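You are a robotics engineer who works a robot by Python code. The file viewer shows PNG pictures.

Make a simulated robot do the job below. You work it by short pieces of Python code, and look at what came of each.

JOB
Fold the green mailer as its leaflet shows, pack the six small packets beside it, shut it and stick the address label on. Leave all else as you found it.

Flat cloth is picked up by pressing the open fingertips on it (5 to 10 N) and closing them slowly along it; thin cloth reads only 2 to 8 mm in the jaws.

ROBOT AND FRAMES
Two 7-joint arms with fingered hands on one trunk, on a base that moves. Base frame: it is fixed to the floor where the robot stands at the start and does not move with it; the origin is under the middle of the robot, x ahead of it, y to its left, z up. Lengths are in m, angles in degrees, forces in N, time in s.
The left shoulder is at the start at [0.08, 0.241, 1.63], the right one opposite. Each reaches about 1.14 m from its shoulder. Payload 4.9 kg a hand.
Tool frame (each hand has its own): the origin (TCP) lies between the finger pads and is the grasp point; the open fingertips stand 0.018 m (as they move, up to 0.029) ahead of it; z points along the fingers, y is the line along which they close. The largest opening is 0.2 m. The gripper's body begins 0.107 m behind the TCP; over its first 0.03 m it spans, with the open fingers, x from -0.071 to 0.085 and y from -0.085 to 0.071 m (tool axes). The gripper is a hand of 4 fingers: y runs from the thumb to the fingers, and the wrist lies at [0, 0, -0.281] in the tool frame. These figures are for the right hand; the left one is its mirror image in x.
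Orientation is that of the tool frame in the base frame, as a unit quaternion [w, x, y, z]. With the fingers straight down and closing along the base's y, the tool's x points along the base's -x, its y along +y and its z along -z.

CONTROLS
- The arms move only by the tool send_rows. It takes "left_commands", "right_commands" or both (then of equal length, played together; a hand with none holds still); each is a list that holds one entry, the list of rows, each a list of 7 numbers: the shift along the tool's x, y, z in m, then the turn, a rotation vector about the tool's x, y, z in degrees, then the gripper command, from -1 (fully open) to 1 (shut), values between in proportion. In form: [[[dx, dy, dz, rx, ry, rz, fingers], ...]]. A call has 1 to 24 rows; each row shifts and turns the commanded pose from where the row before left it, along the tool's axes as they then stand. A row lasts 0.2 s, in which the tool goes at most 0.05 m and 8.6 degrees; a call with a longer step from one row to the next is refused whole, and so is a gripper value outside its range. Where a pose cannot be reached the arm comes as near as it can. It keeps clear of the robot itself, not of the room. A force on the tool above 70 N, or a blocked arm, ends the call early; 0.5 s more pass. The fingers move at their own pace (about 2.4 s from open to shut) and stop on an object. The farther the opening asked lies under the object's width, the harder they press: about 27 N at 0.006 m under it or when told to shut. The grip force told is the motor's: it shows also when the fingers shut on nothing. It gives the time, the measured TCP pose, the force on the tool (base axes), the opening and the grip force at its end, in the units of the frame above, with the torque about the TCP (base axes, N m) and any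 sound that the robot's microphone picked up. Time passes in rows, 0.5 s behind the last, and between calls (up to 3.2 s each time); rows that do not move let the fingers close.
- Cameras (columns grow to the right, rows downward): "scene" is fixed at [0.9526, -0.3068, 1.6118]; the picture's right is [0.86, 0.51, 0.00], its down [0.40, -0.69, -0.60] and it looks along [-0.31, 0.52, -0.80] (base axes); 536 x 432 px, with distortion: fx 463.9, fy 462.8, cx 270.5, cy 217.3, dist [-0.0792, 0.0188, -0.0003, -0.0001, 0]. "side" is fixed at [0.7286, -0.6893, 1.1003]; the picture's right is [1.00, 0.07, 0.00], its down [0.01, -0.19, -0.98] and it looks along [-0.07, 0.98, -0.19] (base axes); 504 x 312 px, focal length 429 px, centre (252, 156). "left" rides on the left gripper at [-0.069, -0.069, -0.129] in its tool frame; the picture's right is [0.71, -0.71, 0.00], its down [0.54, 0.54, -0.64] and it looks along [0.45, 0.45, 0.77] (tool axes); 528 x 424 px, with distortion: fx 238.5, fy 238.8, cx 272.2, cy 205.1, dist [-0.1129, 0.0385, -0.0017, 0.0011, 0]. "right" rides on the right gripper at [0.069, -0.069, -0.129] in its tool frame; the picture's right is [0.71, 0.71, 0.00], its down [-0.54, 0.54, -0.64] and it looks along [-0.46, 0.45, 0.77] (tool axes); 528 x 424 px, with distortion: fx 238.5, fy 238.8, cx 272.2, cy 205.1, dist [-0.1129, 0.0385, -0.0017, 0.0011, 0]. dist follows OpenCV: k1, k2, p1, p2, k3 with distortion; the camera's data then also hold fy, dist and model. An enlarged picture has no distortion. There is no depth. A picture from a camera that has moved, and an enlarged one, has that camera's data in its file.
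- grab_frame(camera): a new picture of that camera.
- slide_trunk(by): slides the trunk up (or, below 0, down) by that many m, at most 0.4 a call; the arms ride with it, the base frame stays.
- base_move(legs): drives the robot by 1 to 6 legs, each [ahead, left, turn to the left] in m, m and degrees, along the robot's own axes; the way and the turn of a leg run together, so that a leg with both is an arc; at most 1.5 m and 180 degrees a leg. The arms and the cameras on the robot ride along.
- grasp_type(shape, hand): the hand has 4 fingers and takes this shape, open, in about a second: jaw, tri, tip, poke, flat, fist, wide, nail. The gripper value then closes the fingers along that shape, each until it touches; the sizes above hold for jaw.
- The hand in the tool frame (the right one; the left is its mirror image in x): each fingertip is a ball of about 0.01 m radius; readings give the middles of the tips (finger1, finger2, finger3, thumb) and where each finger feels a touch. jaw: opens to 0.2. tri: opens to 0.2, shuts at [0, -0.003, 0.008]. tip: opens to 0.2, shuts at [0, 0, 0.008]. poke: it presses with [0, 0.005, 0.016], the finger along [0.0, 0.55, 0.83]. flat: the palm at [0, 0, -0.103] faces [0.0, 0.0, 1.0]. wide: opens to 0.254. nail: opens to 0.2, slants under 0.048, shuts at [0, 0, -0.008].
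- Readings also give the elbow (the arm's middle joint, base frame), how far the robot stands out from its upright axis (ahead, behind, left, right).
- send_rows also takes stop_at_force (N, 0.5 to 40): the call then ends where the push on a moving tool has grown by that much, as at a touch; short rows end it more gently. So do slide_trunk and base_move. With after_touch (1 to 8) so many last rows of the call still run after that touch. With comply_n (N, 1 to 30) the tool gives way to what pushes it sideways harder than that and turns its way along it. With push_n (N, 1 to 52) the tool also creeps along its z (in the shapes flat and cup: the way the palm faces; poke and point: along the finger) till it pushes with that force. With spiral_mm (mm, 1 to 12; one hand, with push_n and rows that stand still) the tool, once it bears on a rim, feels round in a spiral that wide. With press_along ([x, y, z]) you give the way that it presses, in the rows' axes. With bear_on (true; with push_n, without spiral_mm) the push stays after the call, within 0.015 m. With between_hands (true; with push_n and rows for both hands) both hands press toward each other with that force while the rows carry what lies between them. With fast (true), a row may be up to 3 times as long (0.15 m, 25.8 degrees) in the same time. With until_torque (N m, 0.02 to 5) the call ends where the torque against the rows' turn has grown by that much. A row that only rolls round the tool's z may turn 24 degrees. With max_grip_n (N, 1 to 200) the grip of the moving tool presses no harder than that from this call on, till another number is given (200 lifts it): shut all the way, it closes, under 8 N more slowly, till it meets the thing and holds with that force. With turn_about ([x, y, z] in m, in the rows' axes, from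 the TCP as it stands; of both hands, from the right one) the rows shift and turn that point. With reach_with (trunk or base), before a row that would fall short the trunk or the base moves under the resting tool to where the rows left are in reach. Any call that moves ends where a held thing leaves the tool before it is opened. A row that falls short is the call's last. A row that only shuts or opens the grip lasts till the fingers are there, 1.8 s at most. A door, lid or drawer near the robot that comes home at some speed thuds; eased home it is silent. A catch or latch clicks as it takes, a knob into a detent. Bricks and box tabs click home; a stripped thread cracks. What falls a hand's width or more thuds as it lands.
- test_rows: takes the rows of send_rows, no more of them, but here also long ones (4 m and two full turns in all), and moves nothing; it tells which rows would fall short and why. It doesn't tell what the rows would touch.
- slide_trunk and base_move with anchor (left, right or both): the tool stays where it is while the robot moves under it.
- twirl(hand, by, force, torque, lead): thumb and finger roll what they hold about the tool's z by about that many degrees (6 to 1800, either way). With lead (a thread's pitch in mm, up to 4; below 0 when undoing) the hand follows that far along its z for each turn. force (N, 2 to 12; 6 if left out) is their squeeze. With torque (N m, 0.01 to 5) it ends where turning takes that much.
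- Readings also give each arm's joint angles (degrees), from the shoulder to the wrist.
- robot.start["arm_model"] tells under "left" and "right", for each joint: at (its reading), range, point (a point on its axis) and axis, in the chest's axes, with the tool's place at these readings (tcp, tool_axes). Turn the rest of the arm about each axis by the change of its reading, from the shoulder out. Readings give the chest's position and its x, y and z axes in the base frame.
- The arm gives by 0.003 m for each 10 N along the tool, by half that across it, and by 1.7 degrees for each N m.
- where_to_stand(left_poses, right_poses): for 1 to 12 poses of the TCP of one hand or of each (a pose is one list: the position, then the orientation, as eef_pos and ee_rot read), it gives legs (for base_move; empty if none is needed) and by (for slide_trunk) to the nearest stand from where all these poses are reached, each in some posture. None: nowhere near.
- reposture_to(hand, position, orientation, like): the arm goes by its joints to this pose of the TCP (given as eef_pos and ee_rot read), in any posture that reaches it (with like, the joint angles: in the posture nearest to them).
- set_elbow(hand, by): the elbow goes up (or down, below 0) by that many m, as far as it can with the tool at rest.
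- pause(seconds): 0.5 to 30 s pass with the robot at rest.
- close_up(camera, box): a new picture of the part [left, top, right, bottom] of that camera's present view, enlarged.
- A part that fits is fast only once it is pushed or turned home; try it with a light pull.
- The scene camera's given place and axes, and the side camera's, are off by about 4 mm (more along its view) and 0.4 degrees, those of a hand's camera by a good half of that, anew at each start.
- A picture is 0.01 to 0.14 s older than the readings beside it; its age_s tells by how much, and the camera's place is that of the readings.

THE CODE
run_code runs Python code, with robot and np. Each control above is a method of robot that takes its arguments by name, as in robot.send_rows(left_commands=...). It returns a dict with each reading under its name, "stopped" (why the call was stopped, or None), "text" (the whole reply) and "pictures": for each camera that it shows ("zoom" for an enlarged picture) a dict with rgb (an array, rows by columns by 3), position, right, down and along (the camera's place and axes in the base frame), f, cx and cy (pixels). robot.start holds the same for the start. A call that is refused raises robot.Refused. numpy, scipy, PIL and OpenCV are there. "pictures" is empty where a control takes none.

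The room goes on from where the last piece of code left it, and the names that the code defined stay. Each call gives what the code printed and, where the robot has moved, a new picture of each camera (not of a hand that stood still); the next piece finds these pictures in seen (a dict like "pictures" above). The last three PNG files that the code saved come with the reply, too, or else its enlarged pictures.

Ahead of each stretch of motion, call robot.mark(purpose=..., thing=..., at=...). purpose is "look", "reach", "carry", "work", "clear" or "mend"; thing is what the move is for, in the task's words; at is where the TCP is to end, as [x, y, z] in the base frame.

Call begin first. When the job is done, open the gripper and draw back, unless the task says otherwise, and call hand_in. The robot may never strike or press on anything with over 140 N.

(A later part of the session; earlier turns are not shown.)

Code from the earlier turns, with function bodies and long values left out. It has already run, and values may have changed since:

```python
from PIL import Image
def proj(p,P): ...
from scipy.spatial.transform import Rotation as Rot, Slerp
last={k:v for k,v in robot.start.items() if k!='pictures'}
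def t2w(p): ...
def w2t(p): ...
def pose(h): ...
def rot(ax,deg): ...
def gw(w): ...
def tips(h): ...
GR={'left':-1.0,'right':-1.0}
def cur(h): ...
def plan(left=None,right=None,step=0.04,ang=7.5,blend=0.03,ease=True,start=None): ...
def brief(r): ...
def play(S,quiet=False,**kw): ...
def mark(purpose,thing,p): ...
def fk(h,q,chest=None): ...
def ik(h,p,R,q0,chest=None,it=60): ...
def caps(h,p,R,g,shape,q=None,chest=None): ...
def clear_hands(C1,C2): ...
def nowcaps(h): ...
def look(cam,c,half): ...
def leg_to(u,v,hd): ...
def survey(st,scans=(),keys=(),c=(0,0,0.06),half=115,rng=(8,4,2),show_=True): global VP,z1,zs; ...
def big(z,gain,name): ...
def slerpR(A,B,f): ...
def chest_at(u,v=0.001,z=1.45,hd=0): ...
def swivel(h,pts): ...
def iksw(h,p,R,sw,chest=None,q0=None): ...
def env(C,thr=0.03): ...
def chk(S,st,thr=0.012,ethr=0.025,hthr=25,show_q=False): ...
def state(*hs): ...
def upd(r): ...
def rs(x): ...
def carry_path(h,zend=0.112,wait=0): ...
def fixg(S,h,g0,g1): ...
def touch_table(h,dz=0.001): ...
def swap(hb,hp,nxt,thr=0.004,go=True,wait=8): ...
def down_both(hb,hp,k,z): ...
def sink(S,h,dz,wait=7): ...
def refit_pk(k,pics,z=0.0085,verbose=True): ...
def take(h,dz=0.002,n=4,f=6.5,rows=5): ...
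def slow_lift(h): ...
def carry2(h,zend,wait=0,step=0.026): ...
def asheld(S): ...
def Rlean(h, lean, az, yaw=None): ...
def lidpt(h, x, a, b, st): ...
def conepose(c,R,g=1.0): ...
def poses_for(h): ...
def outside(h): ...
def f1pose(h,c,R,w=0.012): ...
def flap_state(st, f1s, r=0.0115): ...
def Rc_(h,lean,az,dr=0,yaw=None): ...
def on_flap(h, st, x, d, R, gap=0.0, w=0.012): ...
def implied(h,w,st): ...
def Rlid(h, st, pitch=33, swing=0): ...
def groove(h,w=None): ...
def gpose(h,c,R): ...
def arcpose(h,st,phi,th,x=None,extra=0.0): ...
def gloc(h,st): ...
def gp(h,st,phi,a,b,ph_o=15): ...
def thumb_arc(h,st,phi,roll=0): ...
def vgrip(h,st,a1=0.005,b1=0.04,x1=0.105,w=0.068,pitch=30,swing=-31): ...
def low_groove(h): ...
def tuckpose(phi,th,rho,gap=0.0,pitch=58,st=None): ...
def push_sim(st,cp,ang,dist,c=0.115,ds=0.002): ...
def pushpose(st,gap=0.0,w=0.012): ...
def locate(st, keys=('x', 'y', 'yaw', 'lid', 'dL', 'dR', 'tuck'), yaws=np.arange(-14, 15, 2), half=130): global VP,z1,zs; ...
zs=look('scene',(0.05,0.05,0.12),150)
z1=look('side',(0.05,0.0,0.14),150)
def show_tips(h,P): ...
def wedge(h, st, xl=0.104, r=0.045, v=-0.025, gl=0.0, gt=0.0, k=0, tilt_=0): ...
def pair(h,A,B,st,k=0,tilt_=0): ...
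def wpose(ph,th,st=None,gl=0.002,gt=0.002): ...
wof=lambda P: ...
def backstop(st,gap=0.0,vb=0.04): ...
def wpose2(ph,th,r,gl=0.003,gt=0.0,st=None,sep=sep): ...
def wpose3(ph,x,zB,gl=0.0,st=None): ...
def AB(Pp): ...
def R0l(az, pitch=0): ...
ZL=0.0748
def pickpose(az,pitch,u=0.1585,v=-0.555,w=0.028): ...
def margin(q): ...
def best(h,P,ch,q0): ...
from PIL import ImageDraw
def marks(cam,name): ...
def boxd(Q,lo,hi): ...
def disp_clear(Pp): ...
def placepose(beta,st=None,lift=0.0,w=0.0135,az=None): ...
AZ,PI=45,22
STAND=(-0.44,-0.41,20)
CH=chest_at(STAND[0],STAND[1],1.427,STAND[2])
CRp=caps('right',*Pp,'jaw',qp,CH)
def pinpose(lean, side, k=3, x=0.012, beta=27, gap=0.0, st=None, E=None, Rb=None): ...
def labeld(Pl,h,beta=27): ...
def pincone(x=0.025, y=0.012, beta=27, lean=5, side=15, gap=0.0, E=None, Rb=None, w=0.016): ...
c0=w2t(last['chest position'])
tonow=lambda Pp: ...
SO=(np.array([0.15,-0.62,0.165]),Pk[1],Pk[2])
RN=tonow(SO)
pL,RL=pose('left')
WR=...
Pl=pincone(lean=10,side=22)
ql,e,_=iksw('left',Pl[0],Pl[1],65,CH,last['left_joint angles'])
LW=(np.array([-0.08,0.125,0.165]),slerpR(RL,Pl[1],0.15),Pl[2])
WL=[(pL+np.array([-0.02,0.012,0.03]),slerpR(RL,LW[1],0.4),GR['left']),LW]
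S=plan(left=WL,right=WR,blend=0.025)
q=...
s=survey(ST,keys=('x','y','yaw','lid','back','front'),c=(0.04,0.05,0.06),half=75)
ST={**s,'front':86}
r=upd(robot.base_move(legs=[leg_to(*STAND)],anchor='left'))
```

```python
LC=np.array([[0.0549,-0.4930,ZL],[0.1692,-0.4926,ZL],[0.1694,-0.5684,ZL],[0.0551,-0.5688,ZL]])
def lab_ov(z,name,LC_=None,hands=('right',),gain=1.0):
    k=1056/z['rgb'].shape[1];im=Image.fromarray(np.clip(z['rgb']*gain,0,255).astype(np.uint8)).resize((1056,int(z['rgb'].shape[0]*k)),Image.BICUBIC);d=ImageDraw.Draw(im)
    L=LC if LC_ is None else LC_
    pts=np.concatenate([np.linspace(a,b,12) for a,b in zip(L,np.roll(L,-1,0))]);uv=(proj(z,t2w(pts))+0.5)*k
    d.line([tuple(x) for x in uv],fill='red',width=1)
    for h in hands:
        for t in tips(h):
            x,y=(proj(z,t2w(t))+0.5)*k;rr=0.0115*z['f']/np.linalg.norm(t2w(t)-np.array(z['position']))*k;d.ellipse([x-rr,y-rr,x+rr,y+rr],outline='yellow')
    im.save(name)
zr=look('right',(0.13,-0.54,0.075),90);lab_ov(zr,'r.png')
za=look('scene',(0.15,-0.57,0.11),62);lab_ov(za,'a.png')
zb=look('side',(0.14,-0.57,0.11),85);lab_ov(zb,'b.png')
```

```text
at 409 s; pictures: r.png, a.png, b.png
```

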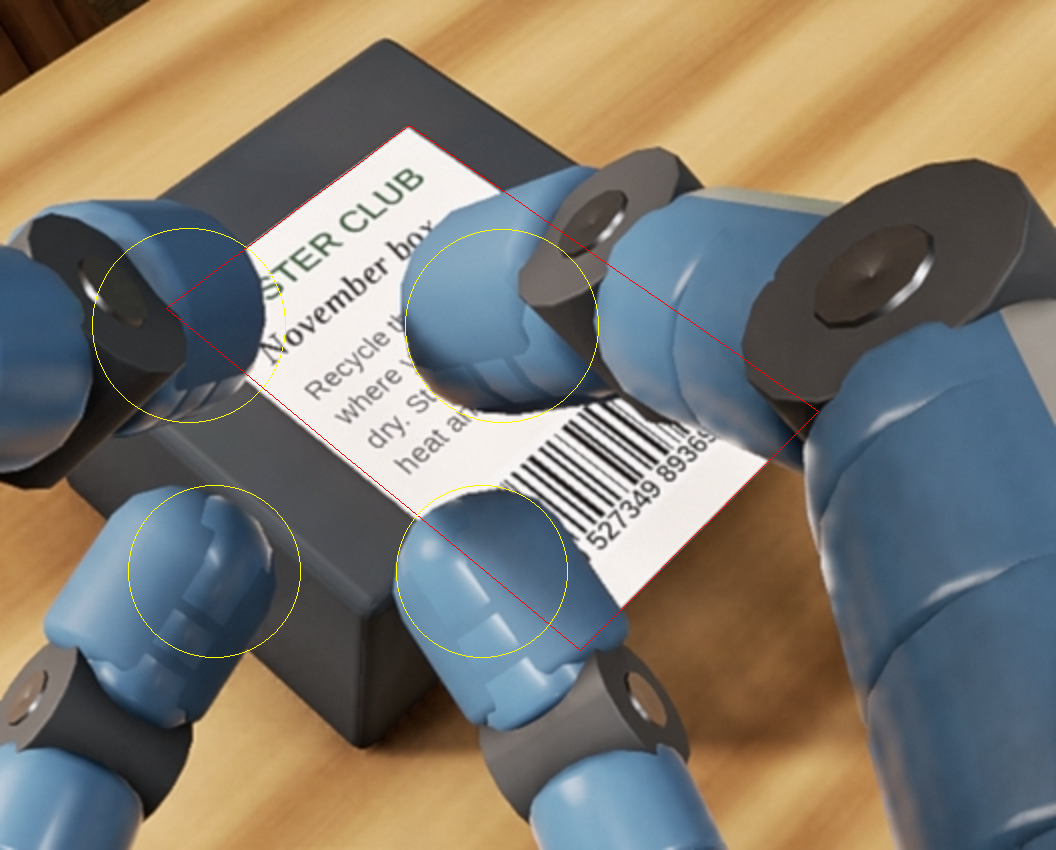

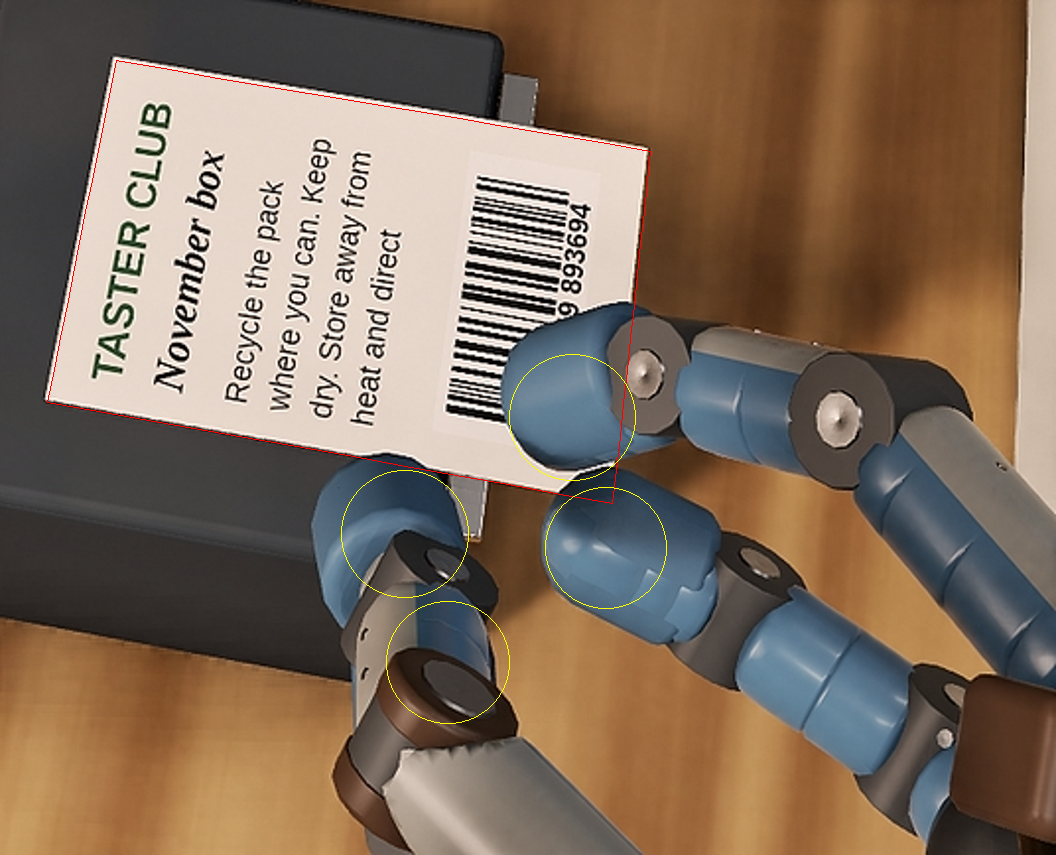

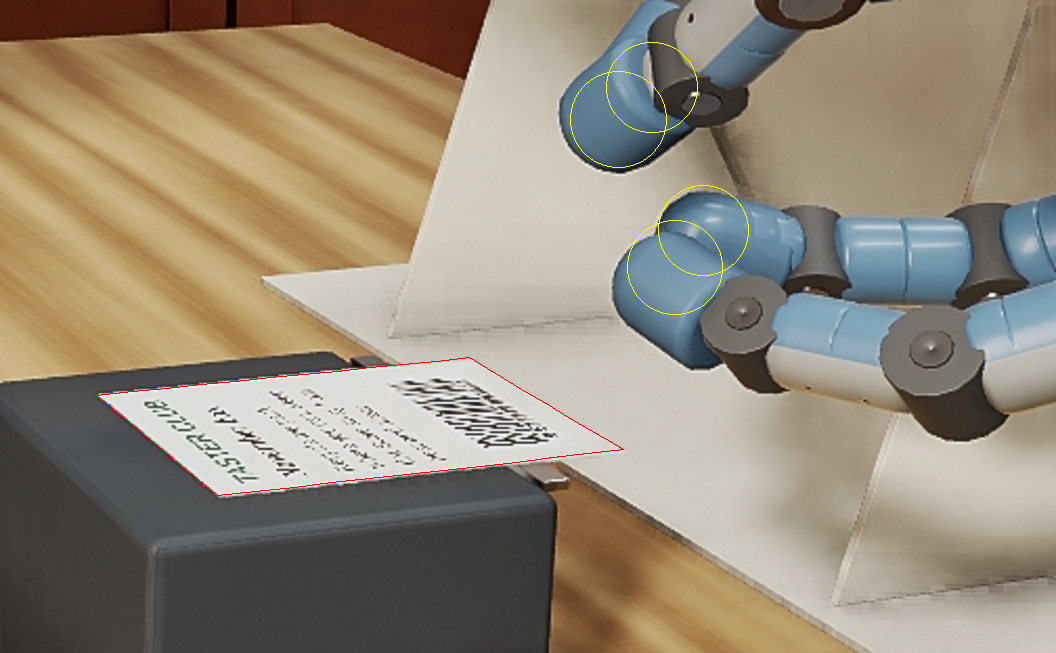

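```python
gP=GR['right']
Pk=pickpose(AZ,PI,u=0.1595,w=0.032);Pk=(Pk[0],Pk[1],gP);back=np.array([0.707,-0.707,0])
W=[(Pk[0]+back*0.052+np.array([0,0,0.012]),Pk[1],gP),(Pk[0]+back*0.034,Pk[1],gP)]
S=plan(right=W,blend=0.012,step=0.025)
for Pp in S['right']:
    d=disp_clear(Pp);print(Pp[0].round(3),d['body'][0],d['label'][0],d['table'],env(caps('right',*Pp,'jaw'),0.2)['leaf'])
mark('reach','address label',Pk[0])
r=play(S);state('right')
zr=look('right',(0.16,-0.55,0.075),90);lab_ov(zr,'r.png')
za=look('scene',(0.16,-0.55,0.08),50);lab_ov(za,'a.png')
zb=look('side',(0.16,-0.56,0.08),65);lab_ov(zb,'b.png')
```

```text
[ 0.153 -0.615  0.162] ('f2t', 62.4) ('f2d', 60.9) ('f3p', 122) (52, 'palm')
[ 0.159 -0.611  0.154] ('f3t', 56.4) ('f2d', 53.0) ('f3p', 113) (47, 'palm')
[ 0.172 -0.604  0.136] ('f3t', 41.8) ('f2t', 37.7) ('f3p', 96) (38, 'palm')
[ 0.185 -0.598  0.119] ('f3t', 34.2) ('f2t', 28.4) ('f3p', 79) (29, 'palm')
[ 0.198 -0.591  0.102] ('f3t', 37.1) ('f3t', 26.5) ('f3p', 62) (21, 'palm')
[ 0.2   -0.58   0.084] ('tht', 34.5) ('tht', 16.5) ('f3m', 44) (16, 'palm')
[ 0.194 -0.573  0.078] ('tht', 25.7) ('tht', 6.7) ('f3m', 38) (20, 'palm')
t 411.9 stopped: None | right joints allow a turn about the tool's z of: [180.0, -180.0]
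right [ 0.1944 -0.5737  0.0769] w 0.0313 F [-0.5, 0.3, 0.2] gf 0.1 q [61.3, 57.7, -102.5, 48.6, 127.3, -101.7, 6.2] sw 87 None
at 412 s; pictures: scene, right, side, r.png, a.png, b.png
```

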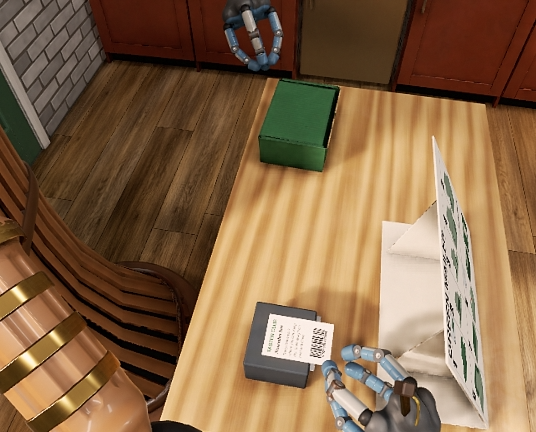

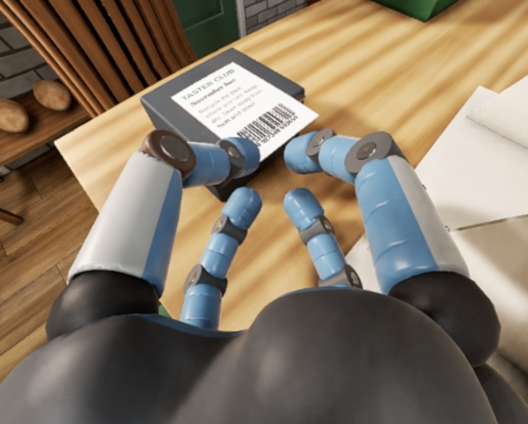

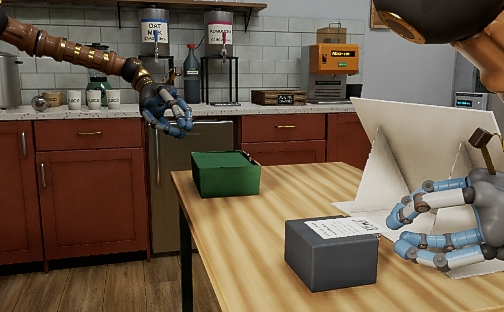

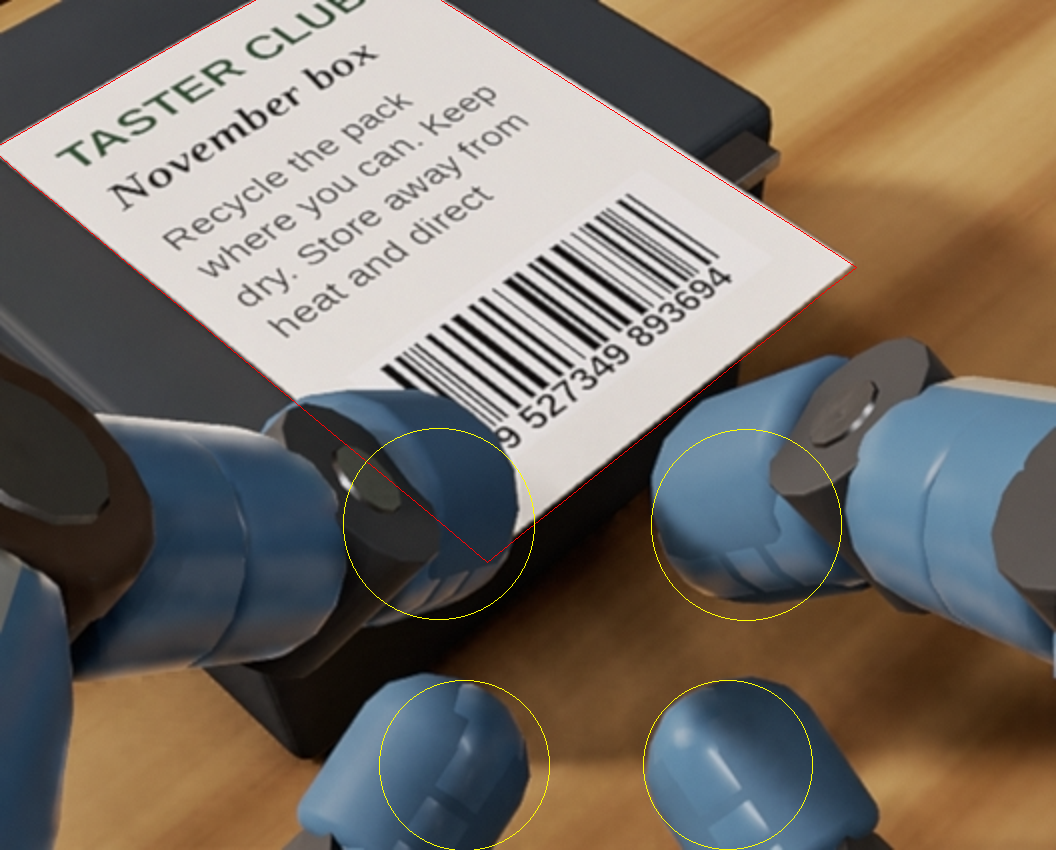

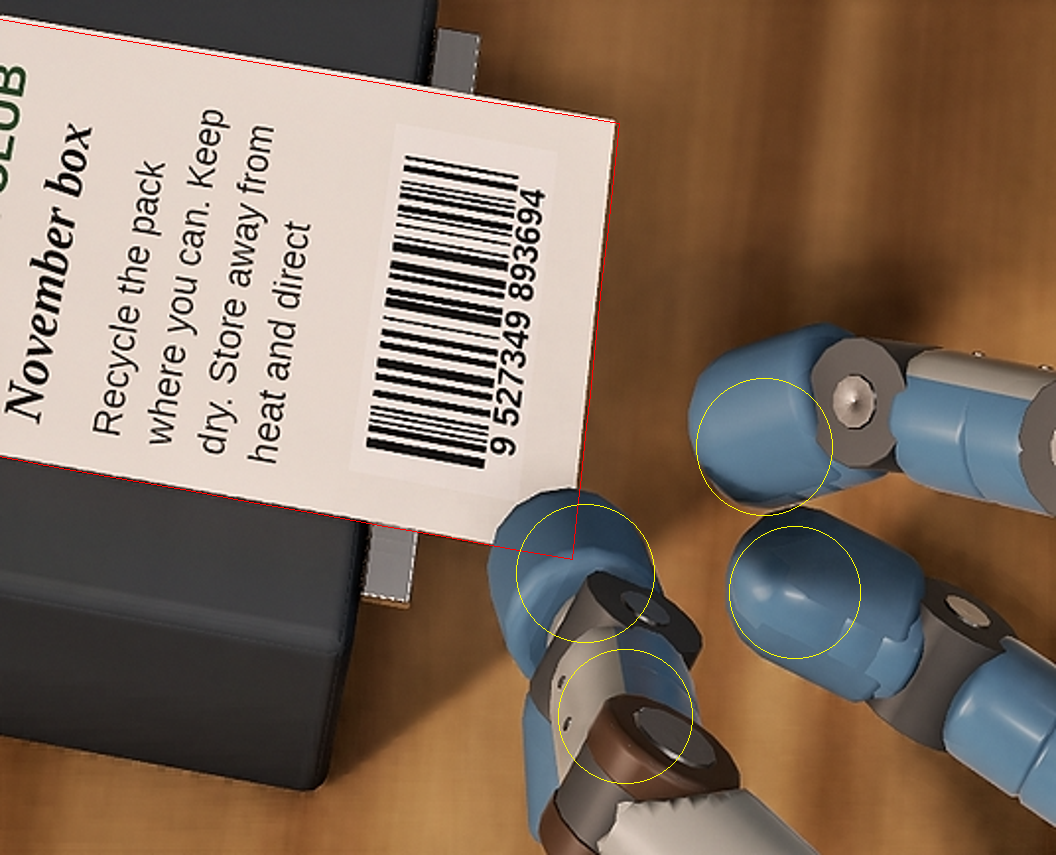

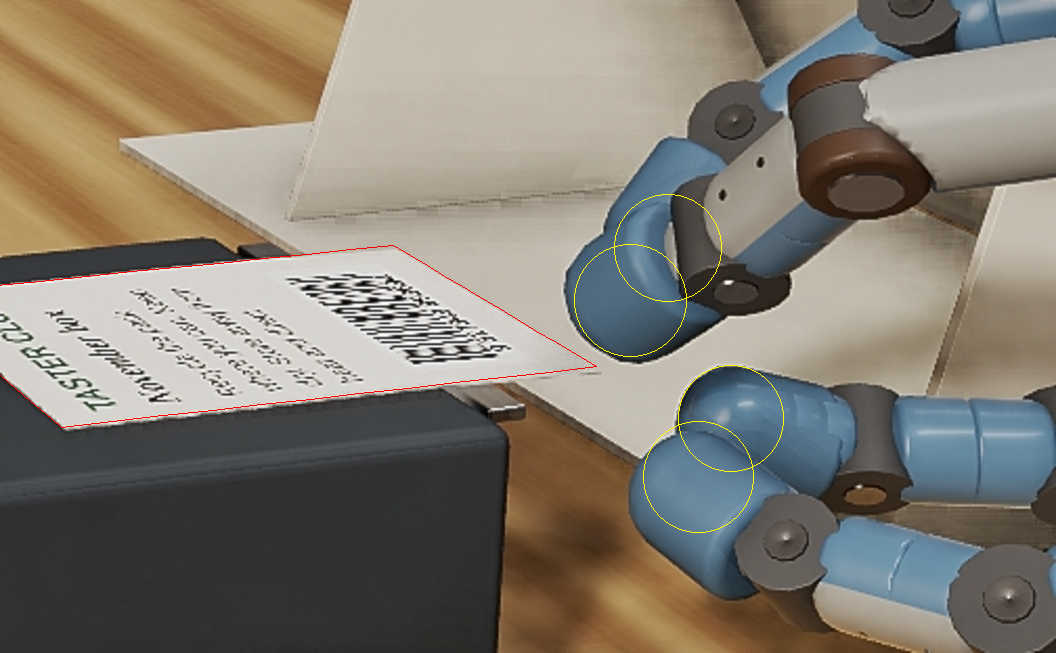

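```python
Pk=(np.array([Pk[0][0],Pk[0][1],0.0795]),Pk[1],gP)
S={'right':[cur('right')]+[(Pk[0]+back*d,Pk[1],gP) for d in(0.028,0.017,0.007,0.001,0.0)]}
r=play(S);state('right');print(tips('right').round(4))
zr=look('right',(0.16,-0.55,0.075),90);lab_ov(zr,'r.png')
za=look('scene',(0.16,-0.55,0.08),50);lab_ov(za,'a.png')
zb=look('side',(0.16,-0.56,0.08),65);lab_ov(zb,'b.png')
```

```text
t 413.4 stopped: None | right joints allow a turn about the tool's z of: [170.0, -190.0]
right [ 0.1702 -0.5509  0.0806] w 0.0313 F [0.5, 0.2, -0.4] gf 0.0 q [65.4, 56.4, -103.2, 57.8, 125.8, -98.3, 10.9] sw 84 None
[[ 0.1724 -0.5279  0.0947]
 [ 0.1826 -0.5376  0.0609]
 [ 0.1574 -0.5629  0.0612]
 [ 0.1465 -0.5534  0.0946]]
at 413 s; pictures: scene, right, side, r.png, a.png, b.png
```

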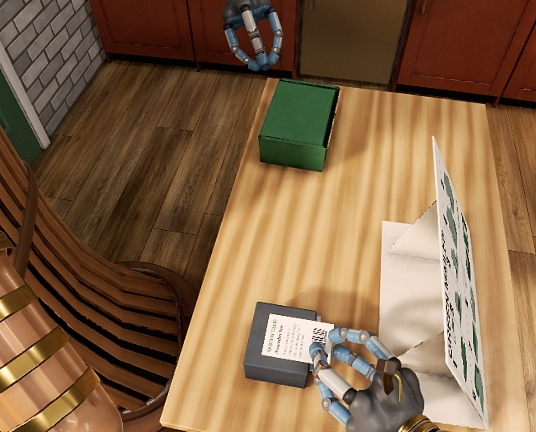

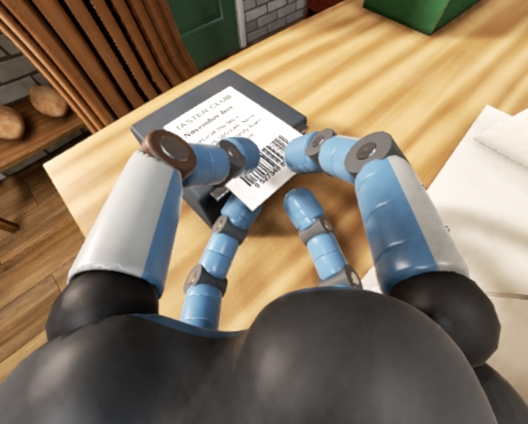

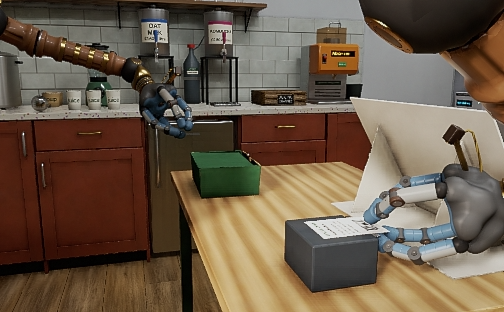

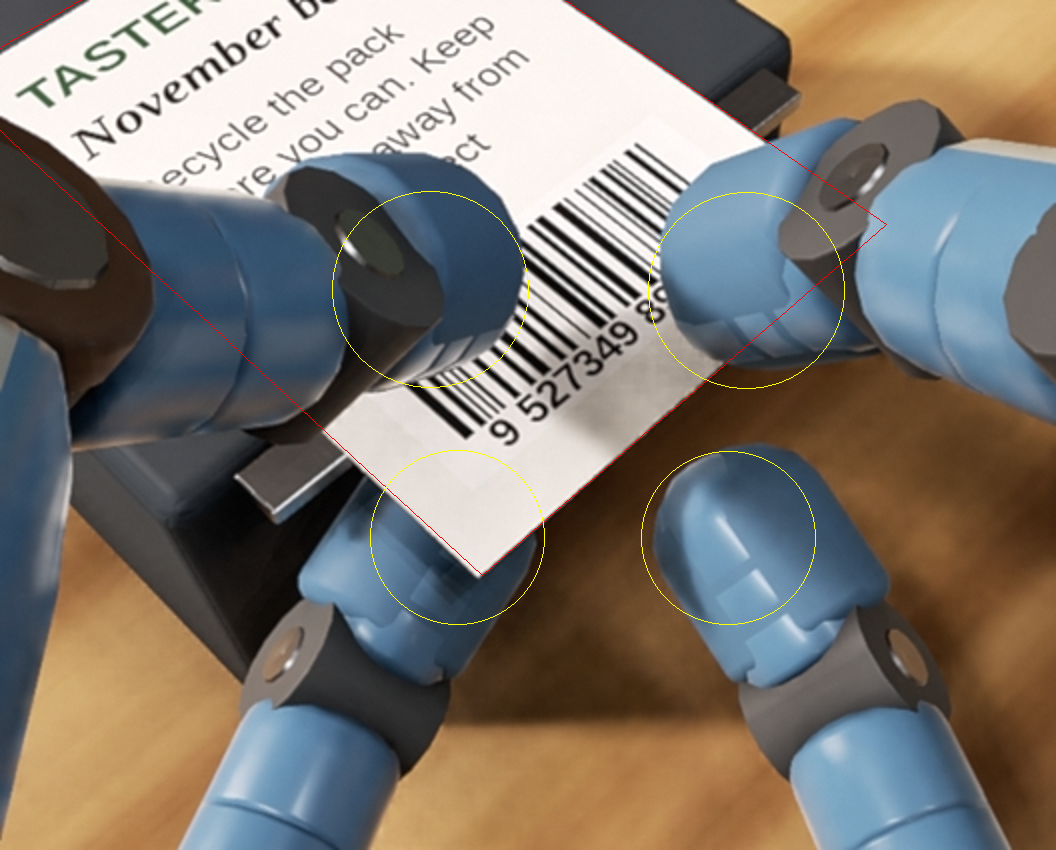

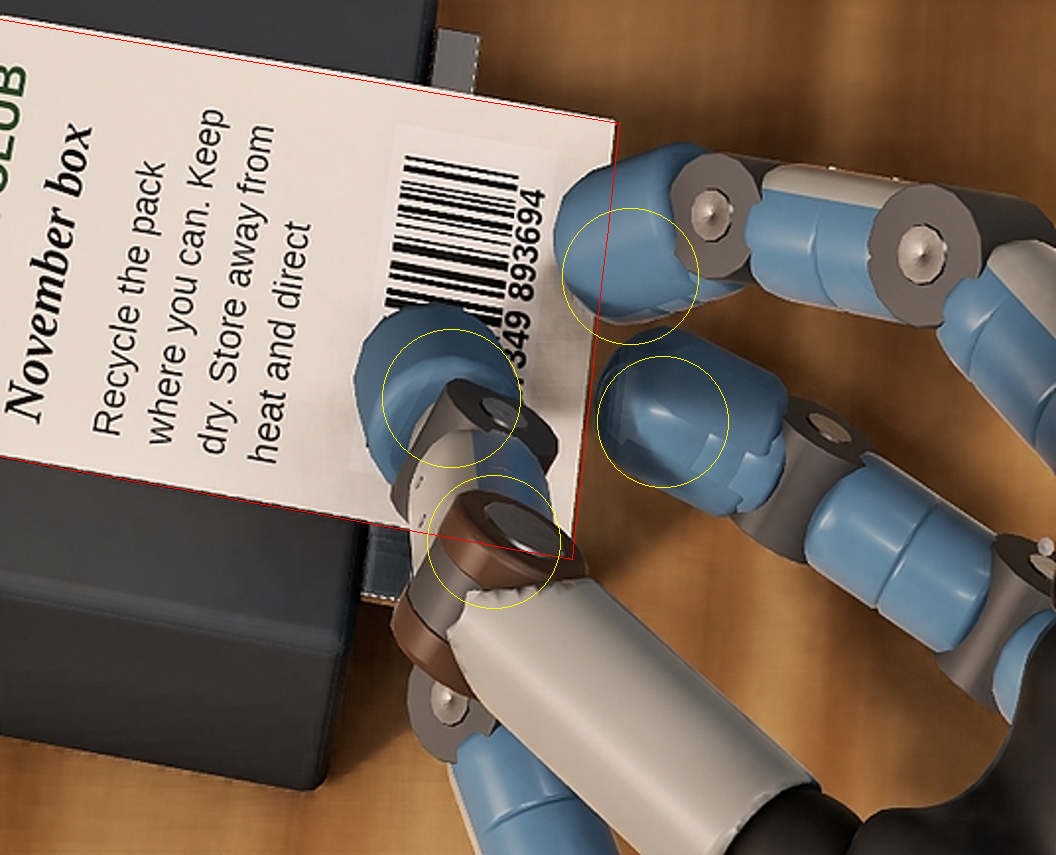

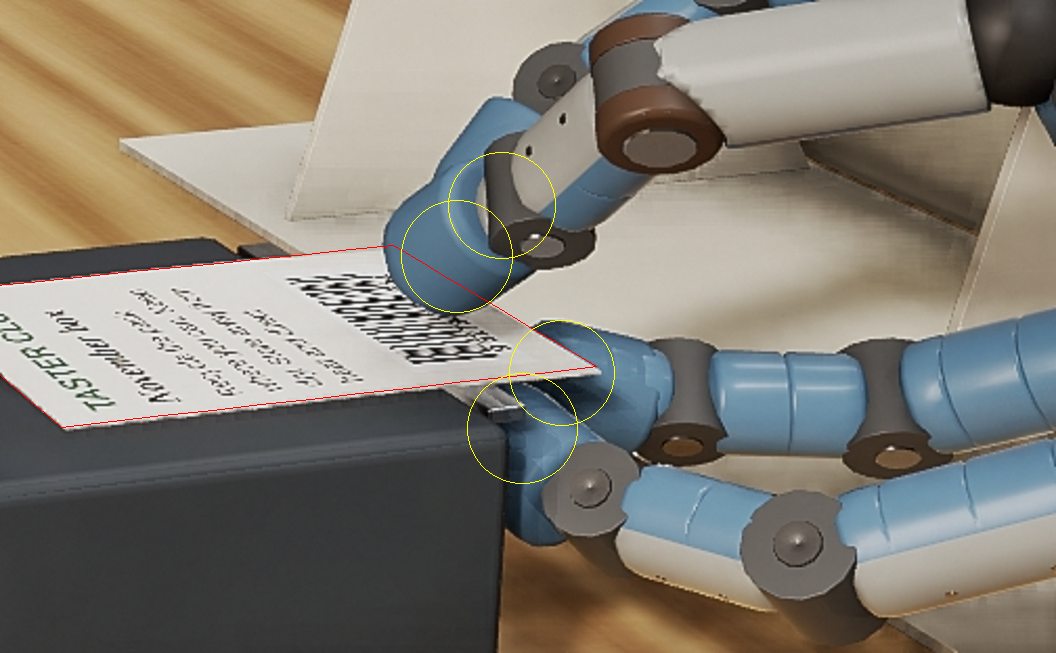

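```python
p,R=pose('right');d=R.T@np.array([-0.0005,0.003,-0.002])
rows=[[*map(float,d),0,0,0,gP],[0,0,0,0,0,0,1.0],[0,0,0,0,0,0,1.0],[0,0,0,0,0,0,1.0]]
r=upd(robot.send_rows(right_commands=[rows],max_grip_n=12));GR['right']=1.0;brief(r);state('right');print(tips('right').round(4),last['right_fingertips'])
zr=look('right',(0.14,-0.54,0.075),120);lab_ov(zr,'r.png')
za=look('scene',(0.13,-0.55,0.08),55);lab_ov(za,'a.png')
zb=look('side',(0.14,-0.56,0.08),65);lab_ov(zb,'b.png')
```

```text
t 415.4 stopped: None | left_mean force: [-0.01, 0.0, 0.13] | right_mean force: [0.07, 0.59, 1.29] | right_touch: [[0.0091, 0.0019, 0.0148], [0.0006, 0.0058, 0.007], [-0.005, -0.0011, 0.0071], [-0.001, -0.006, 0.0081]] | right joints allow a turn about the tool's z of: [170.0, -190.0]
right [ 0.169  -0.5445  0.0789] w 0.0051 F [-1.5, 1.9, 1.5] gf 11.6 q [65.2, 56.0, -103.1, 57.5, 125.8, -98.2, 10.8] sw 83 [[0.0091, 0.0019, 0.0148], [0.0006, 0.0058, 0.007], [-0.005, -0.0011, 0.0071], [-0.001, -0.006, 0.0081]]
[[ 0.167  -0.5317  0.0841]
 [ 0.1728 -0.5352  0.0677]
 [ 0.1608 -0.5465  0.0687]
 [ 0.1565 -0.5432  0.0827]] [[0.0116, -0.0007, 0.0079], [0.0001, 0.0129, 0.0078], [-0.0107, 0.0004, 0.0078], [-0.0005, -0.0106, 0.0077]]
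at 415 s; pictures: scene, right, side, r.png, a.png, b.png
```

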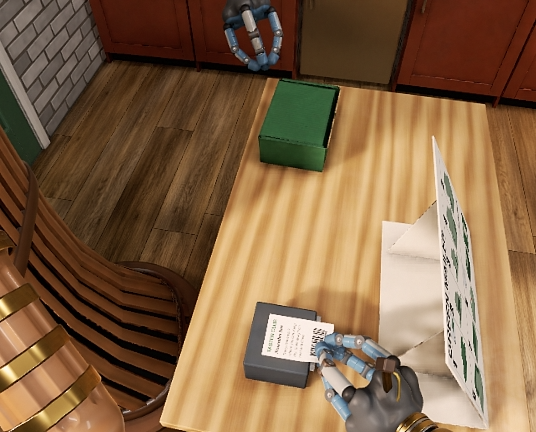

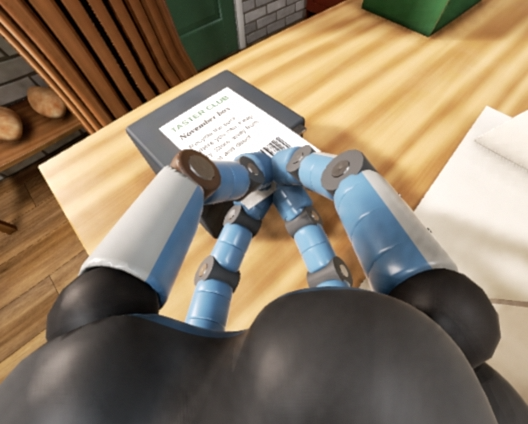

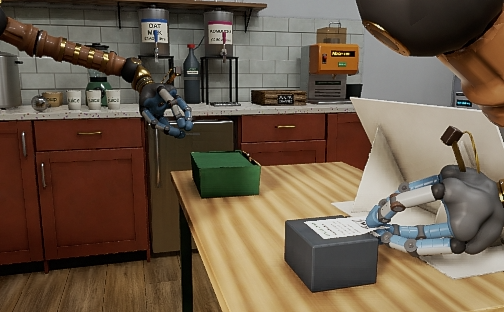

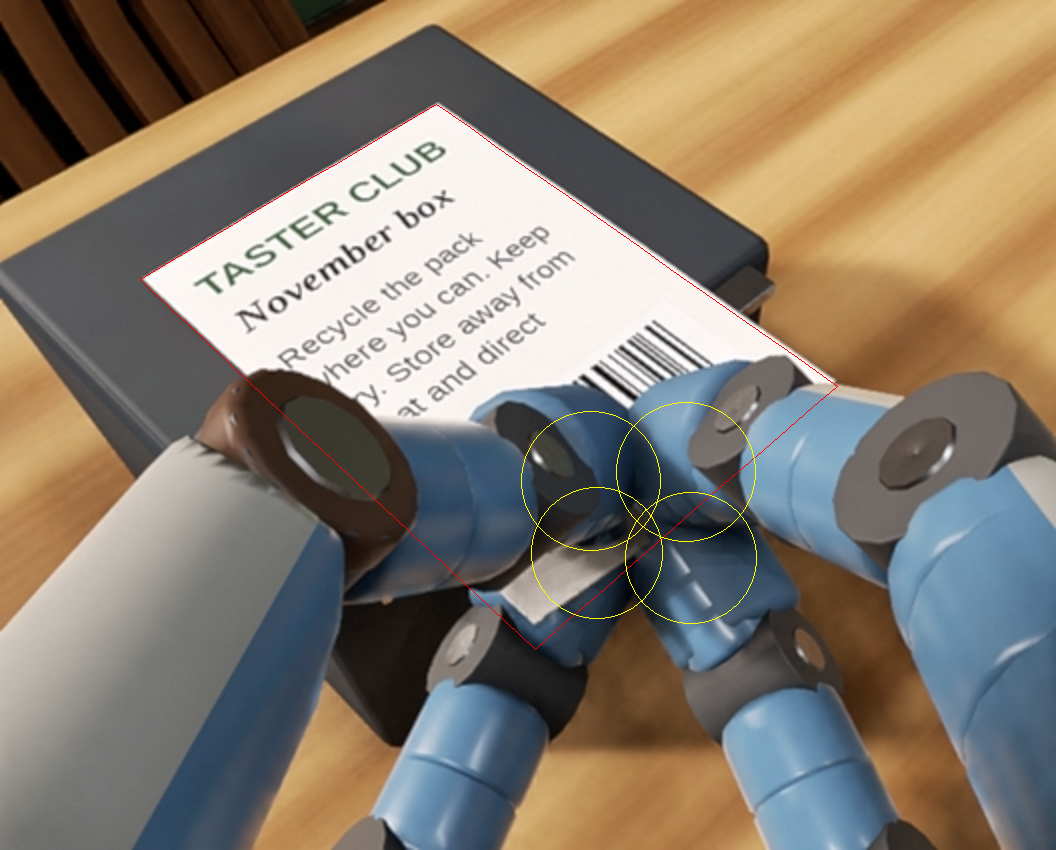

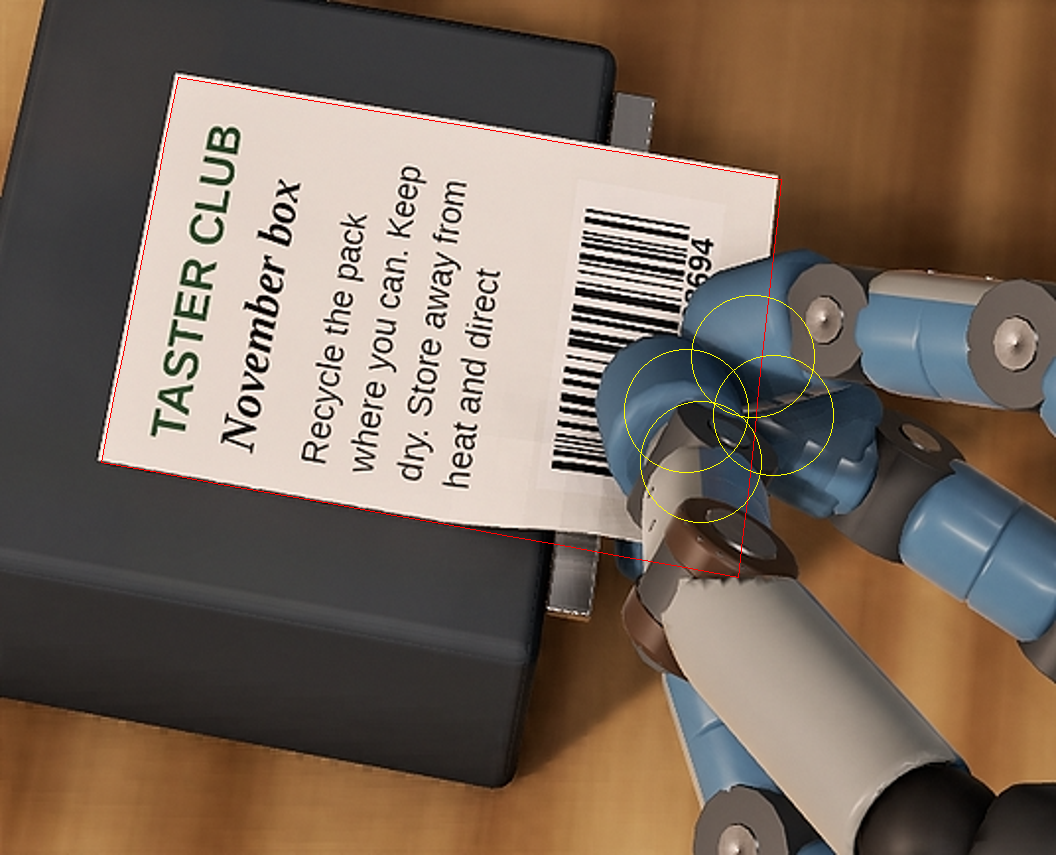

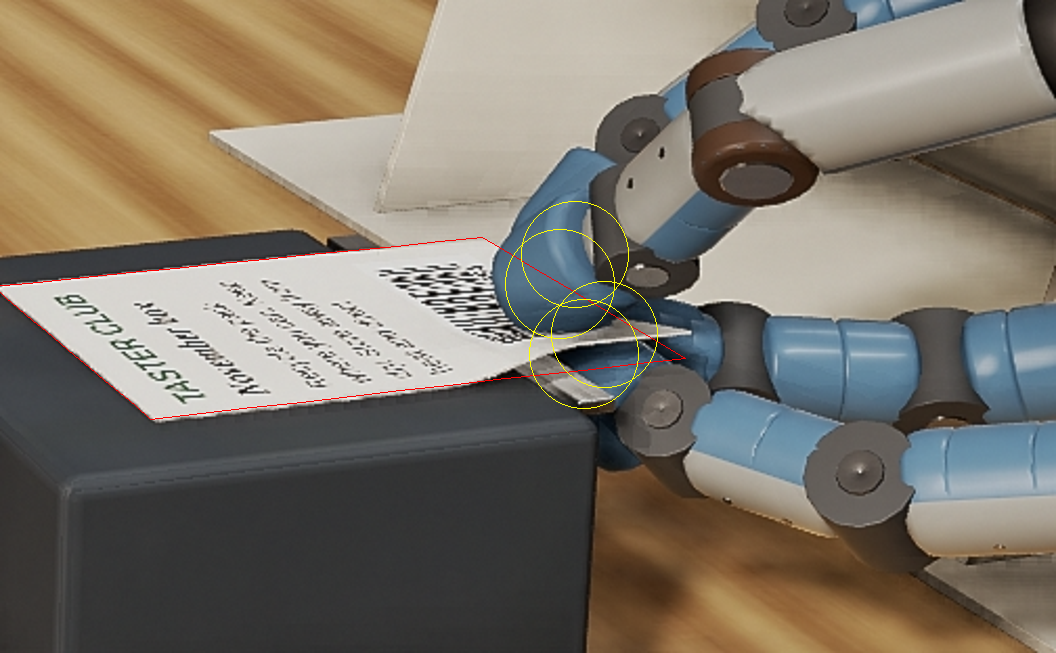

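```python
p0,R0=pose('right');T=tips('right');pin0=(T[2]+T[3])/2;PT=R0.T@(pin0-p0);print(pin0,PT)
Rpl=rot([0,1,0],-28)@R0l(AZ,0)
print(np.degrees(Rot.from_matrix(R0.T@Rpl).magnitude()))
def atpin(c,R,g=1.0):return (np.array(c)-R@PT,R,g)
S={'right':[cur('right')]+[atpin(pin0+np.array([-0.22*h_,0,h_]),slerpR(R0,Rpl,min(1,h_/0.04))) for h_ in(0.004,0.009,0.015,0.021,0.027)]}
for Pp in S['right']:
    d=disp_clear((Pp[0],Pp[1],gw(0.005)));print(Pp[0].round(3),d['body'][0],d['bar'][0],d['table'],env(caps('right',*Pp,'jaw'),0.2)['leaf'])
```

```text
[ 0.1587 -0.5449  0.0757] [-0.0056 -0.0051  0.0077]
19.354387500516815
[ 0.169 -0.545  0.079] ('tht', 8.3) ('tht', 1.9) ('f3p', 46) (38, 'wrist')
[ 0.168 -0.545  0.083] ('tht', 9.7) ('f3t', 1.9) ('f3p', 48) (39, 'palm')
[ 0.167 -0.545  0.088] ('f3t', 9.1) ('f3t', 1.2) ('f3p', 52) (39, 'palm')
[ 0.165 -0.545  0.095] ('f3t', 9.6) ('f3e', 2.4) ('f3p', 56) (39, 'palm')
[ 0.164 -0.545  0.101] ('f3e', 11.5) ('f3d', 4.6) ('f3p', 61) (40, 'palm')
[ 0.163 -0.545  0.107] ('f3d', 13.7) ('f3m', 6.9) ('f3p', 65) (39, 'palm')
at 415 s; pictures: none, as the robot has not moved
```

```python
S={'right':[cur('right')]+[atpin(pin0+np.array([du,0,h_]),slerpR(R0,Rpl,min(1,h_/0.04))) for du,h_ in((0.001,0.004),(0.0015,0.009),(0.001,0.015),(-0.001,0.021),(-0.004,0.027))]}
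mark('work','address label, peeled off the dispenser',pin0+np.array([-0.03,0,0.09]))
r=play(S,stop_at_force=8);state('right')
zr=look('right',(0.14,-0.54,0.075),120);lab_ov(zr,'r.png',hands=())
za=look('scene',(0.13,-0.55,0.08),55);lab_ov(za,'a.png',hands=())
zb=look('side',(0.14,-0.56,0.08),65);lab_ov(zb,'b.png',hands=())
```

```text
t 417.1 stopped: None | right_touch: [[0.0049, -0.0002, 0.0076], [0.0015, 0.0065, 0.0078], [-0.0051, -0.0005, 0.0081], [-0.0003, -0.0054, 0.0078]] | right joints allow a turn about the tool's z of: [190.0, -180.0]
right [ 0.1644 -0.5462  0.1068] w 0.004 F [0.1, 0.1, -0.5] gf 8.8 q [70.3, 55.9, -101.8, 64.5, 125.4, -97.3, 2.6] sw 80 [[0.0049, -0.0002, 0.0076], [0.0015, 0.0065, 0.0078], [-0.0051, -0.0005, 0.0081], [-0.0003, -0.0054, 0.0078]]
at 417 s; pictures: scene, right, side, r.png, a.png, b.png
```

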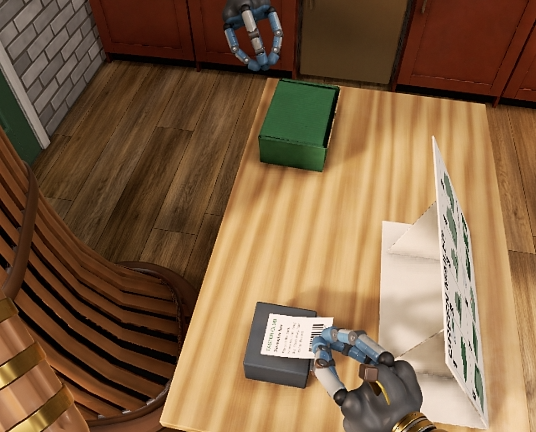

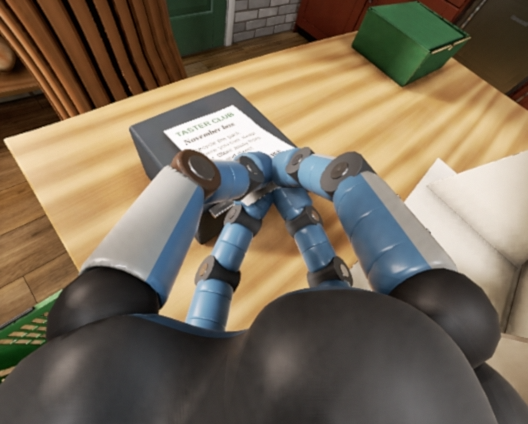

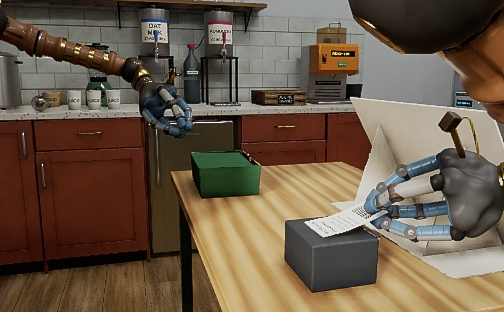

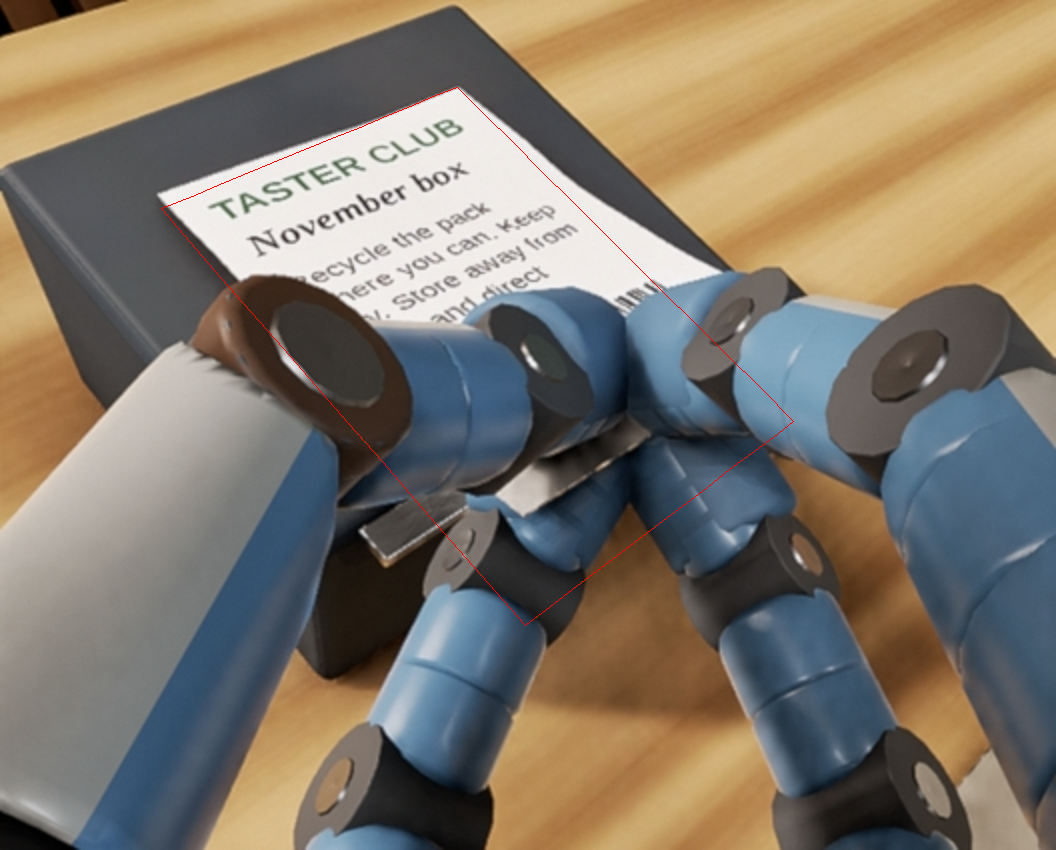

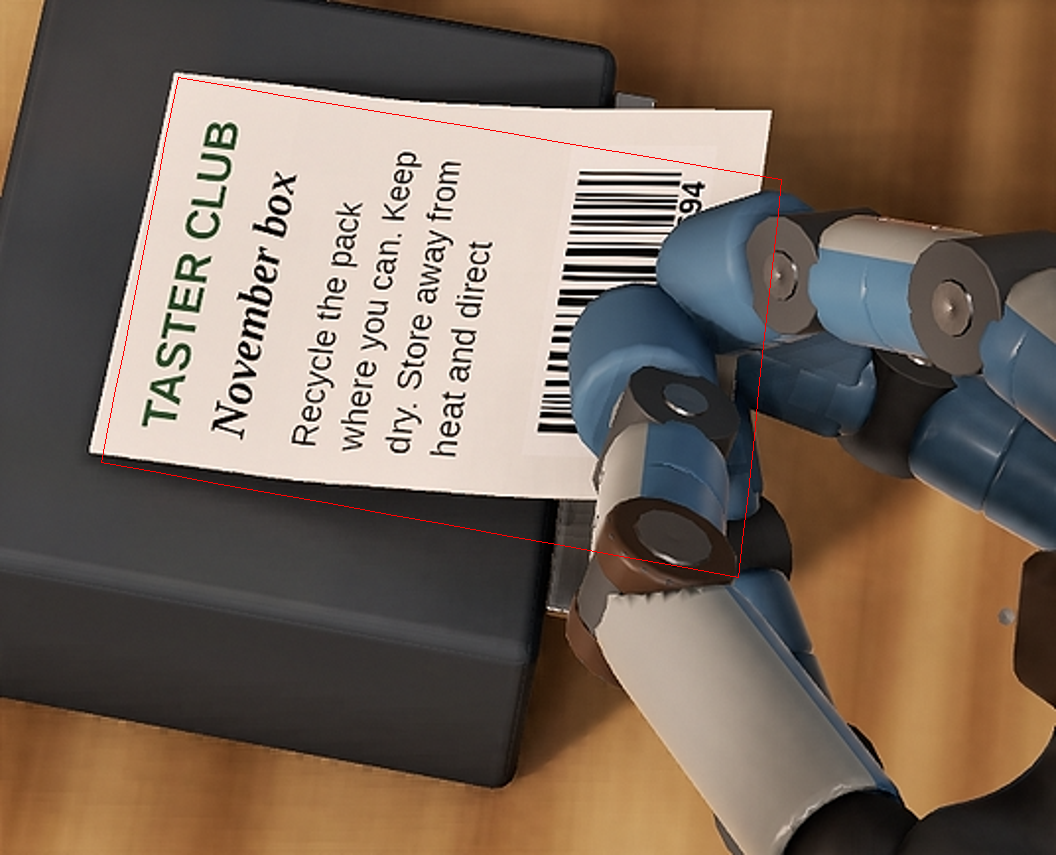

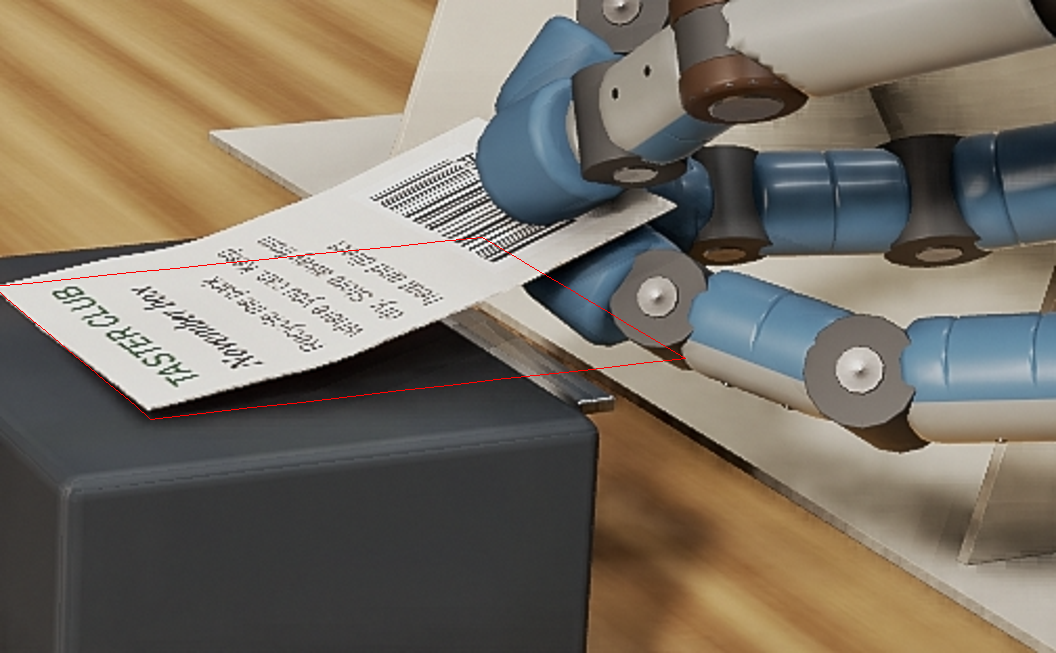

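```python
S={'right':[cur('right')]+[atpin(pin0+np.array([du,0,h_]),Rpl) for du,h_ in((-0.008,0.036),(-0.014,0.048),(-0.022,0.061),(-0.032,0.075),(-0.044,0.088),(-0.055,0.098))]}
S['right'][1]=(S['right'][1][0],slerpR(pose('right')[1],Rpl,0.5),1.0)
print([env(caps('right',*Pp,'jaw'),0.2)['leaf'] for Pp in S['right']])
r=play(S,stop_at_force=8);state('right')
zr=look('right',(0.07,-0.54,0.14),140);big(zr,1,'r.png')
za=look('scene',(0.08,-0.54,0.14),60);big(za,1,'a.png')
zb=look('side',(0.08,-0.55,0.13),80);big(zb,1,'b.png')
```

```text
[(37, 'palm'), (37, 'palm'), (38, 'palm'), (41, 'palm'), (45, 'palm'), (51, 'palm'), (58, 'palm')]
t 421.2 stopped: None | right_touch: [-, [0.0015, 0.0067, 0.0078], [-0.0053, -0.0014, 0.0079], [0.0002, -0.0053, 0.0083]] | right joints allow a turn about the tool's z of: [190.0, -180.0]
right [ 0.1137 -0.5447  0.1782] w 0.0039 F [0.2, -0.7, -0.7] gf 8.5 q [81.8, 57.5, -103.5, 83.9, 126.5, -95.3, 6.8] sw 77 [None, [0.0015, 0.0067, 0.0078], [-0.0053, -0.0014, 0.0079], [0.0002, -0.0053, 0.0083]]
at 421 s; pictures: scene, right, side, r.png, a.png, b.png
```

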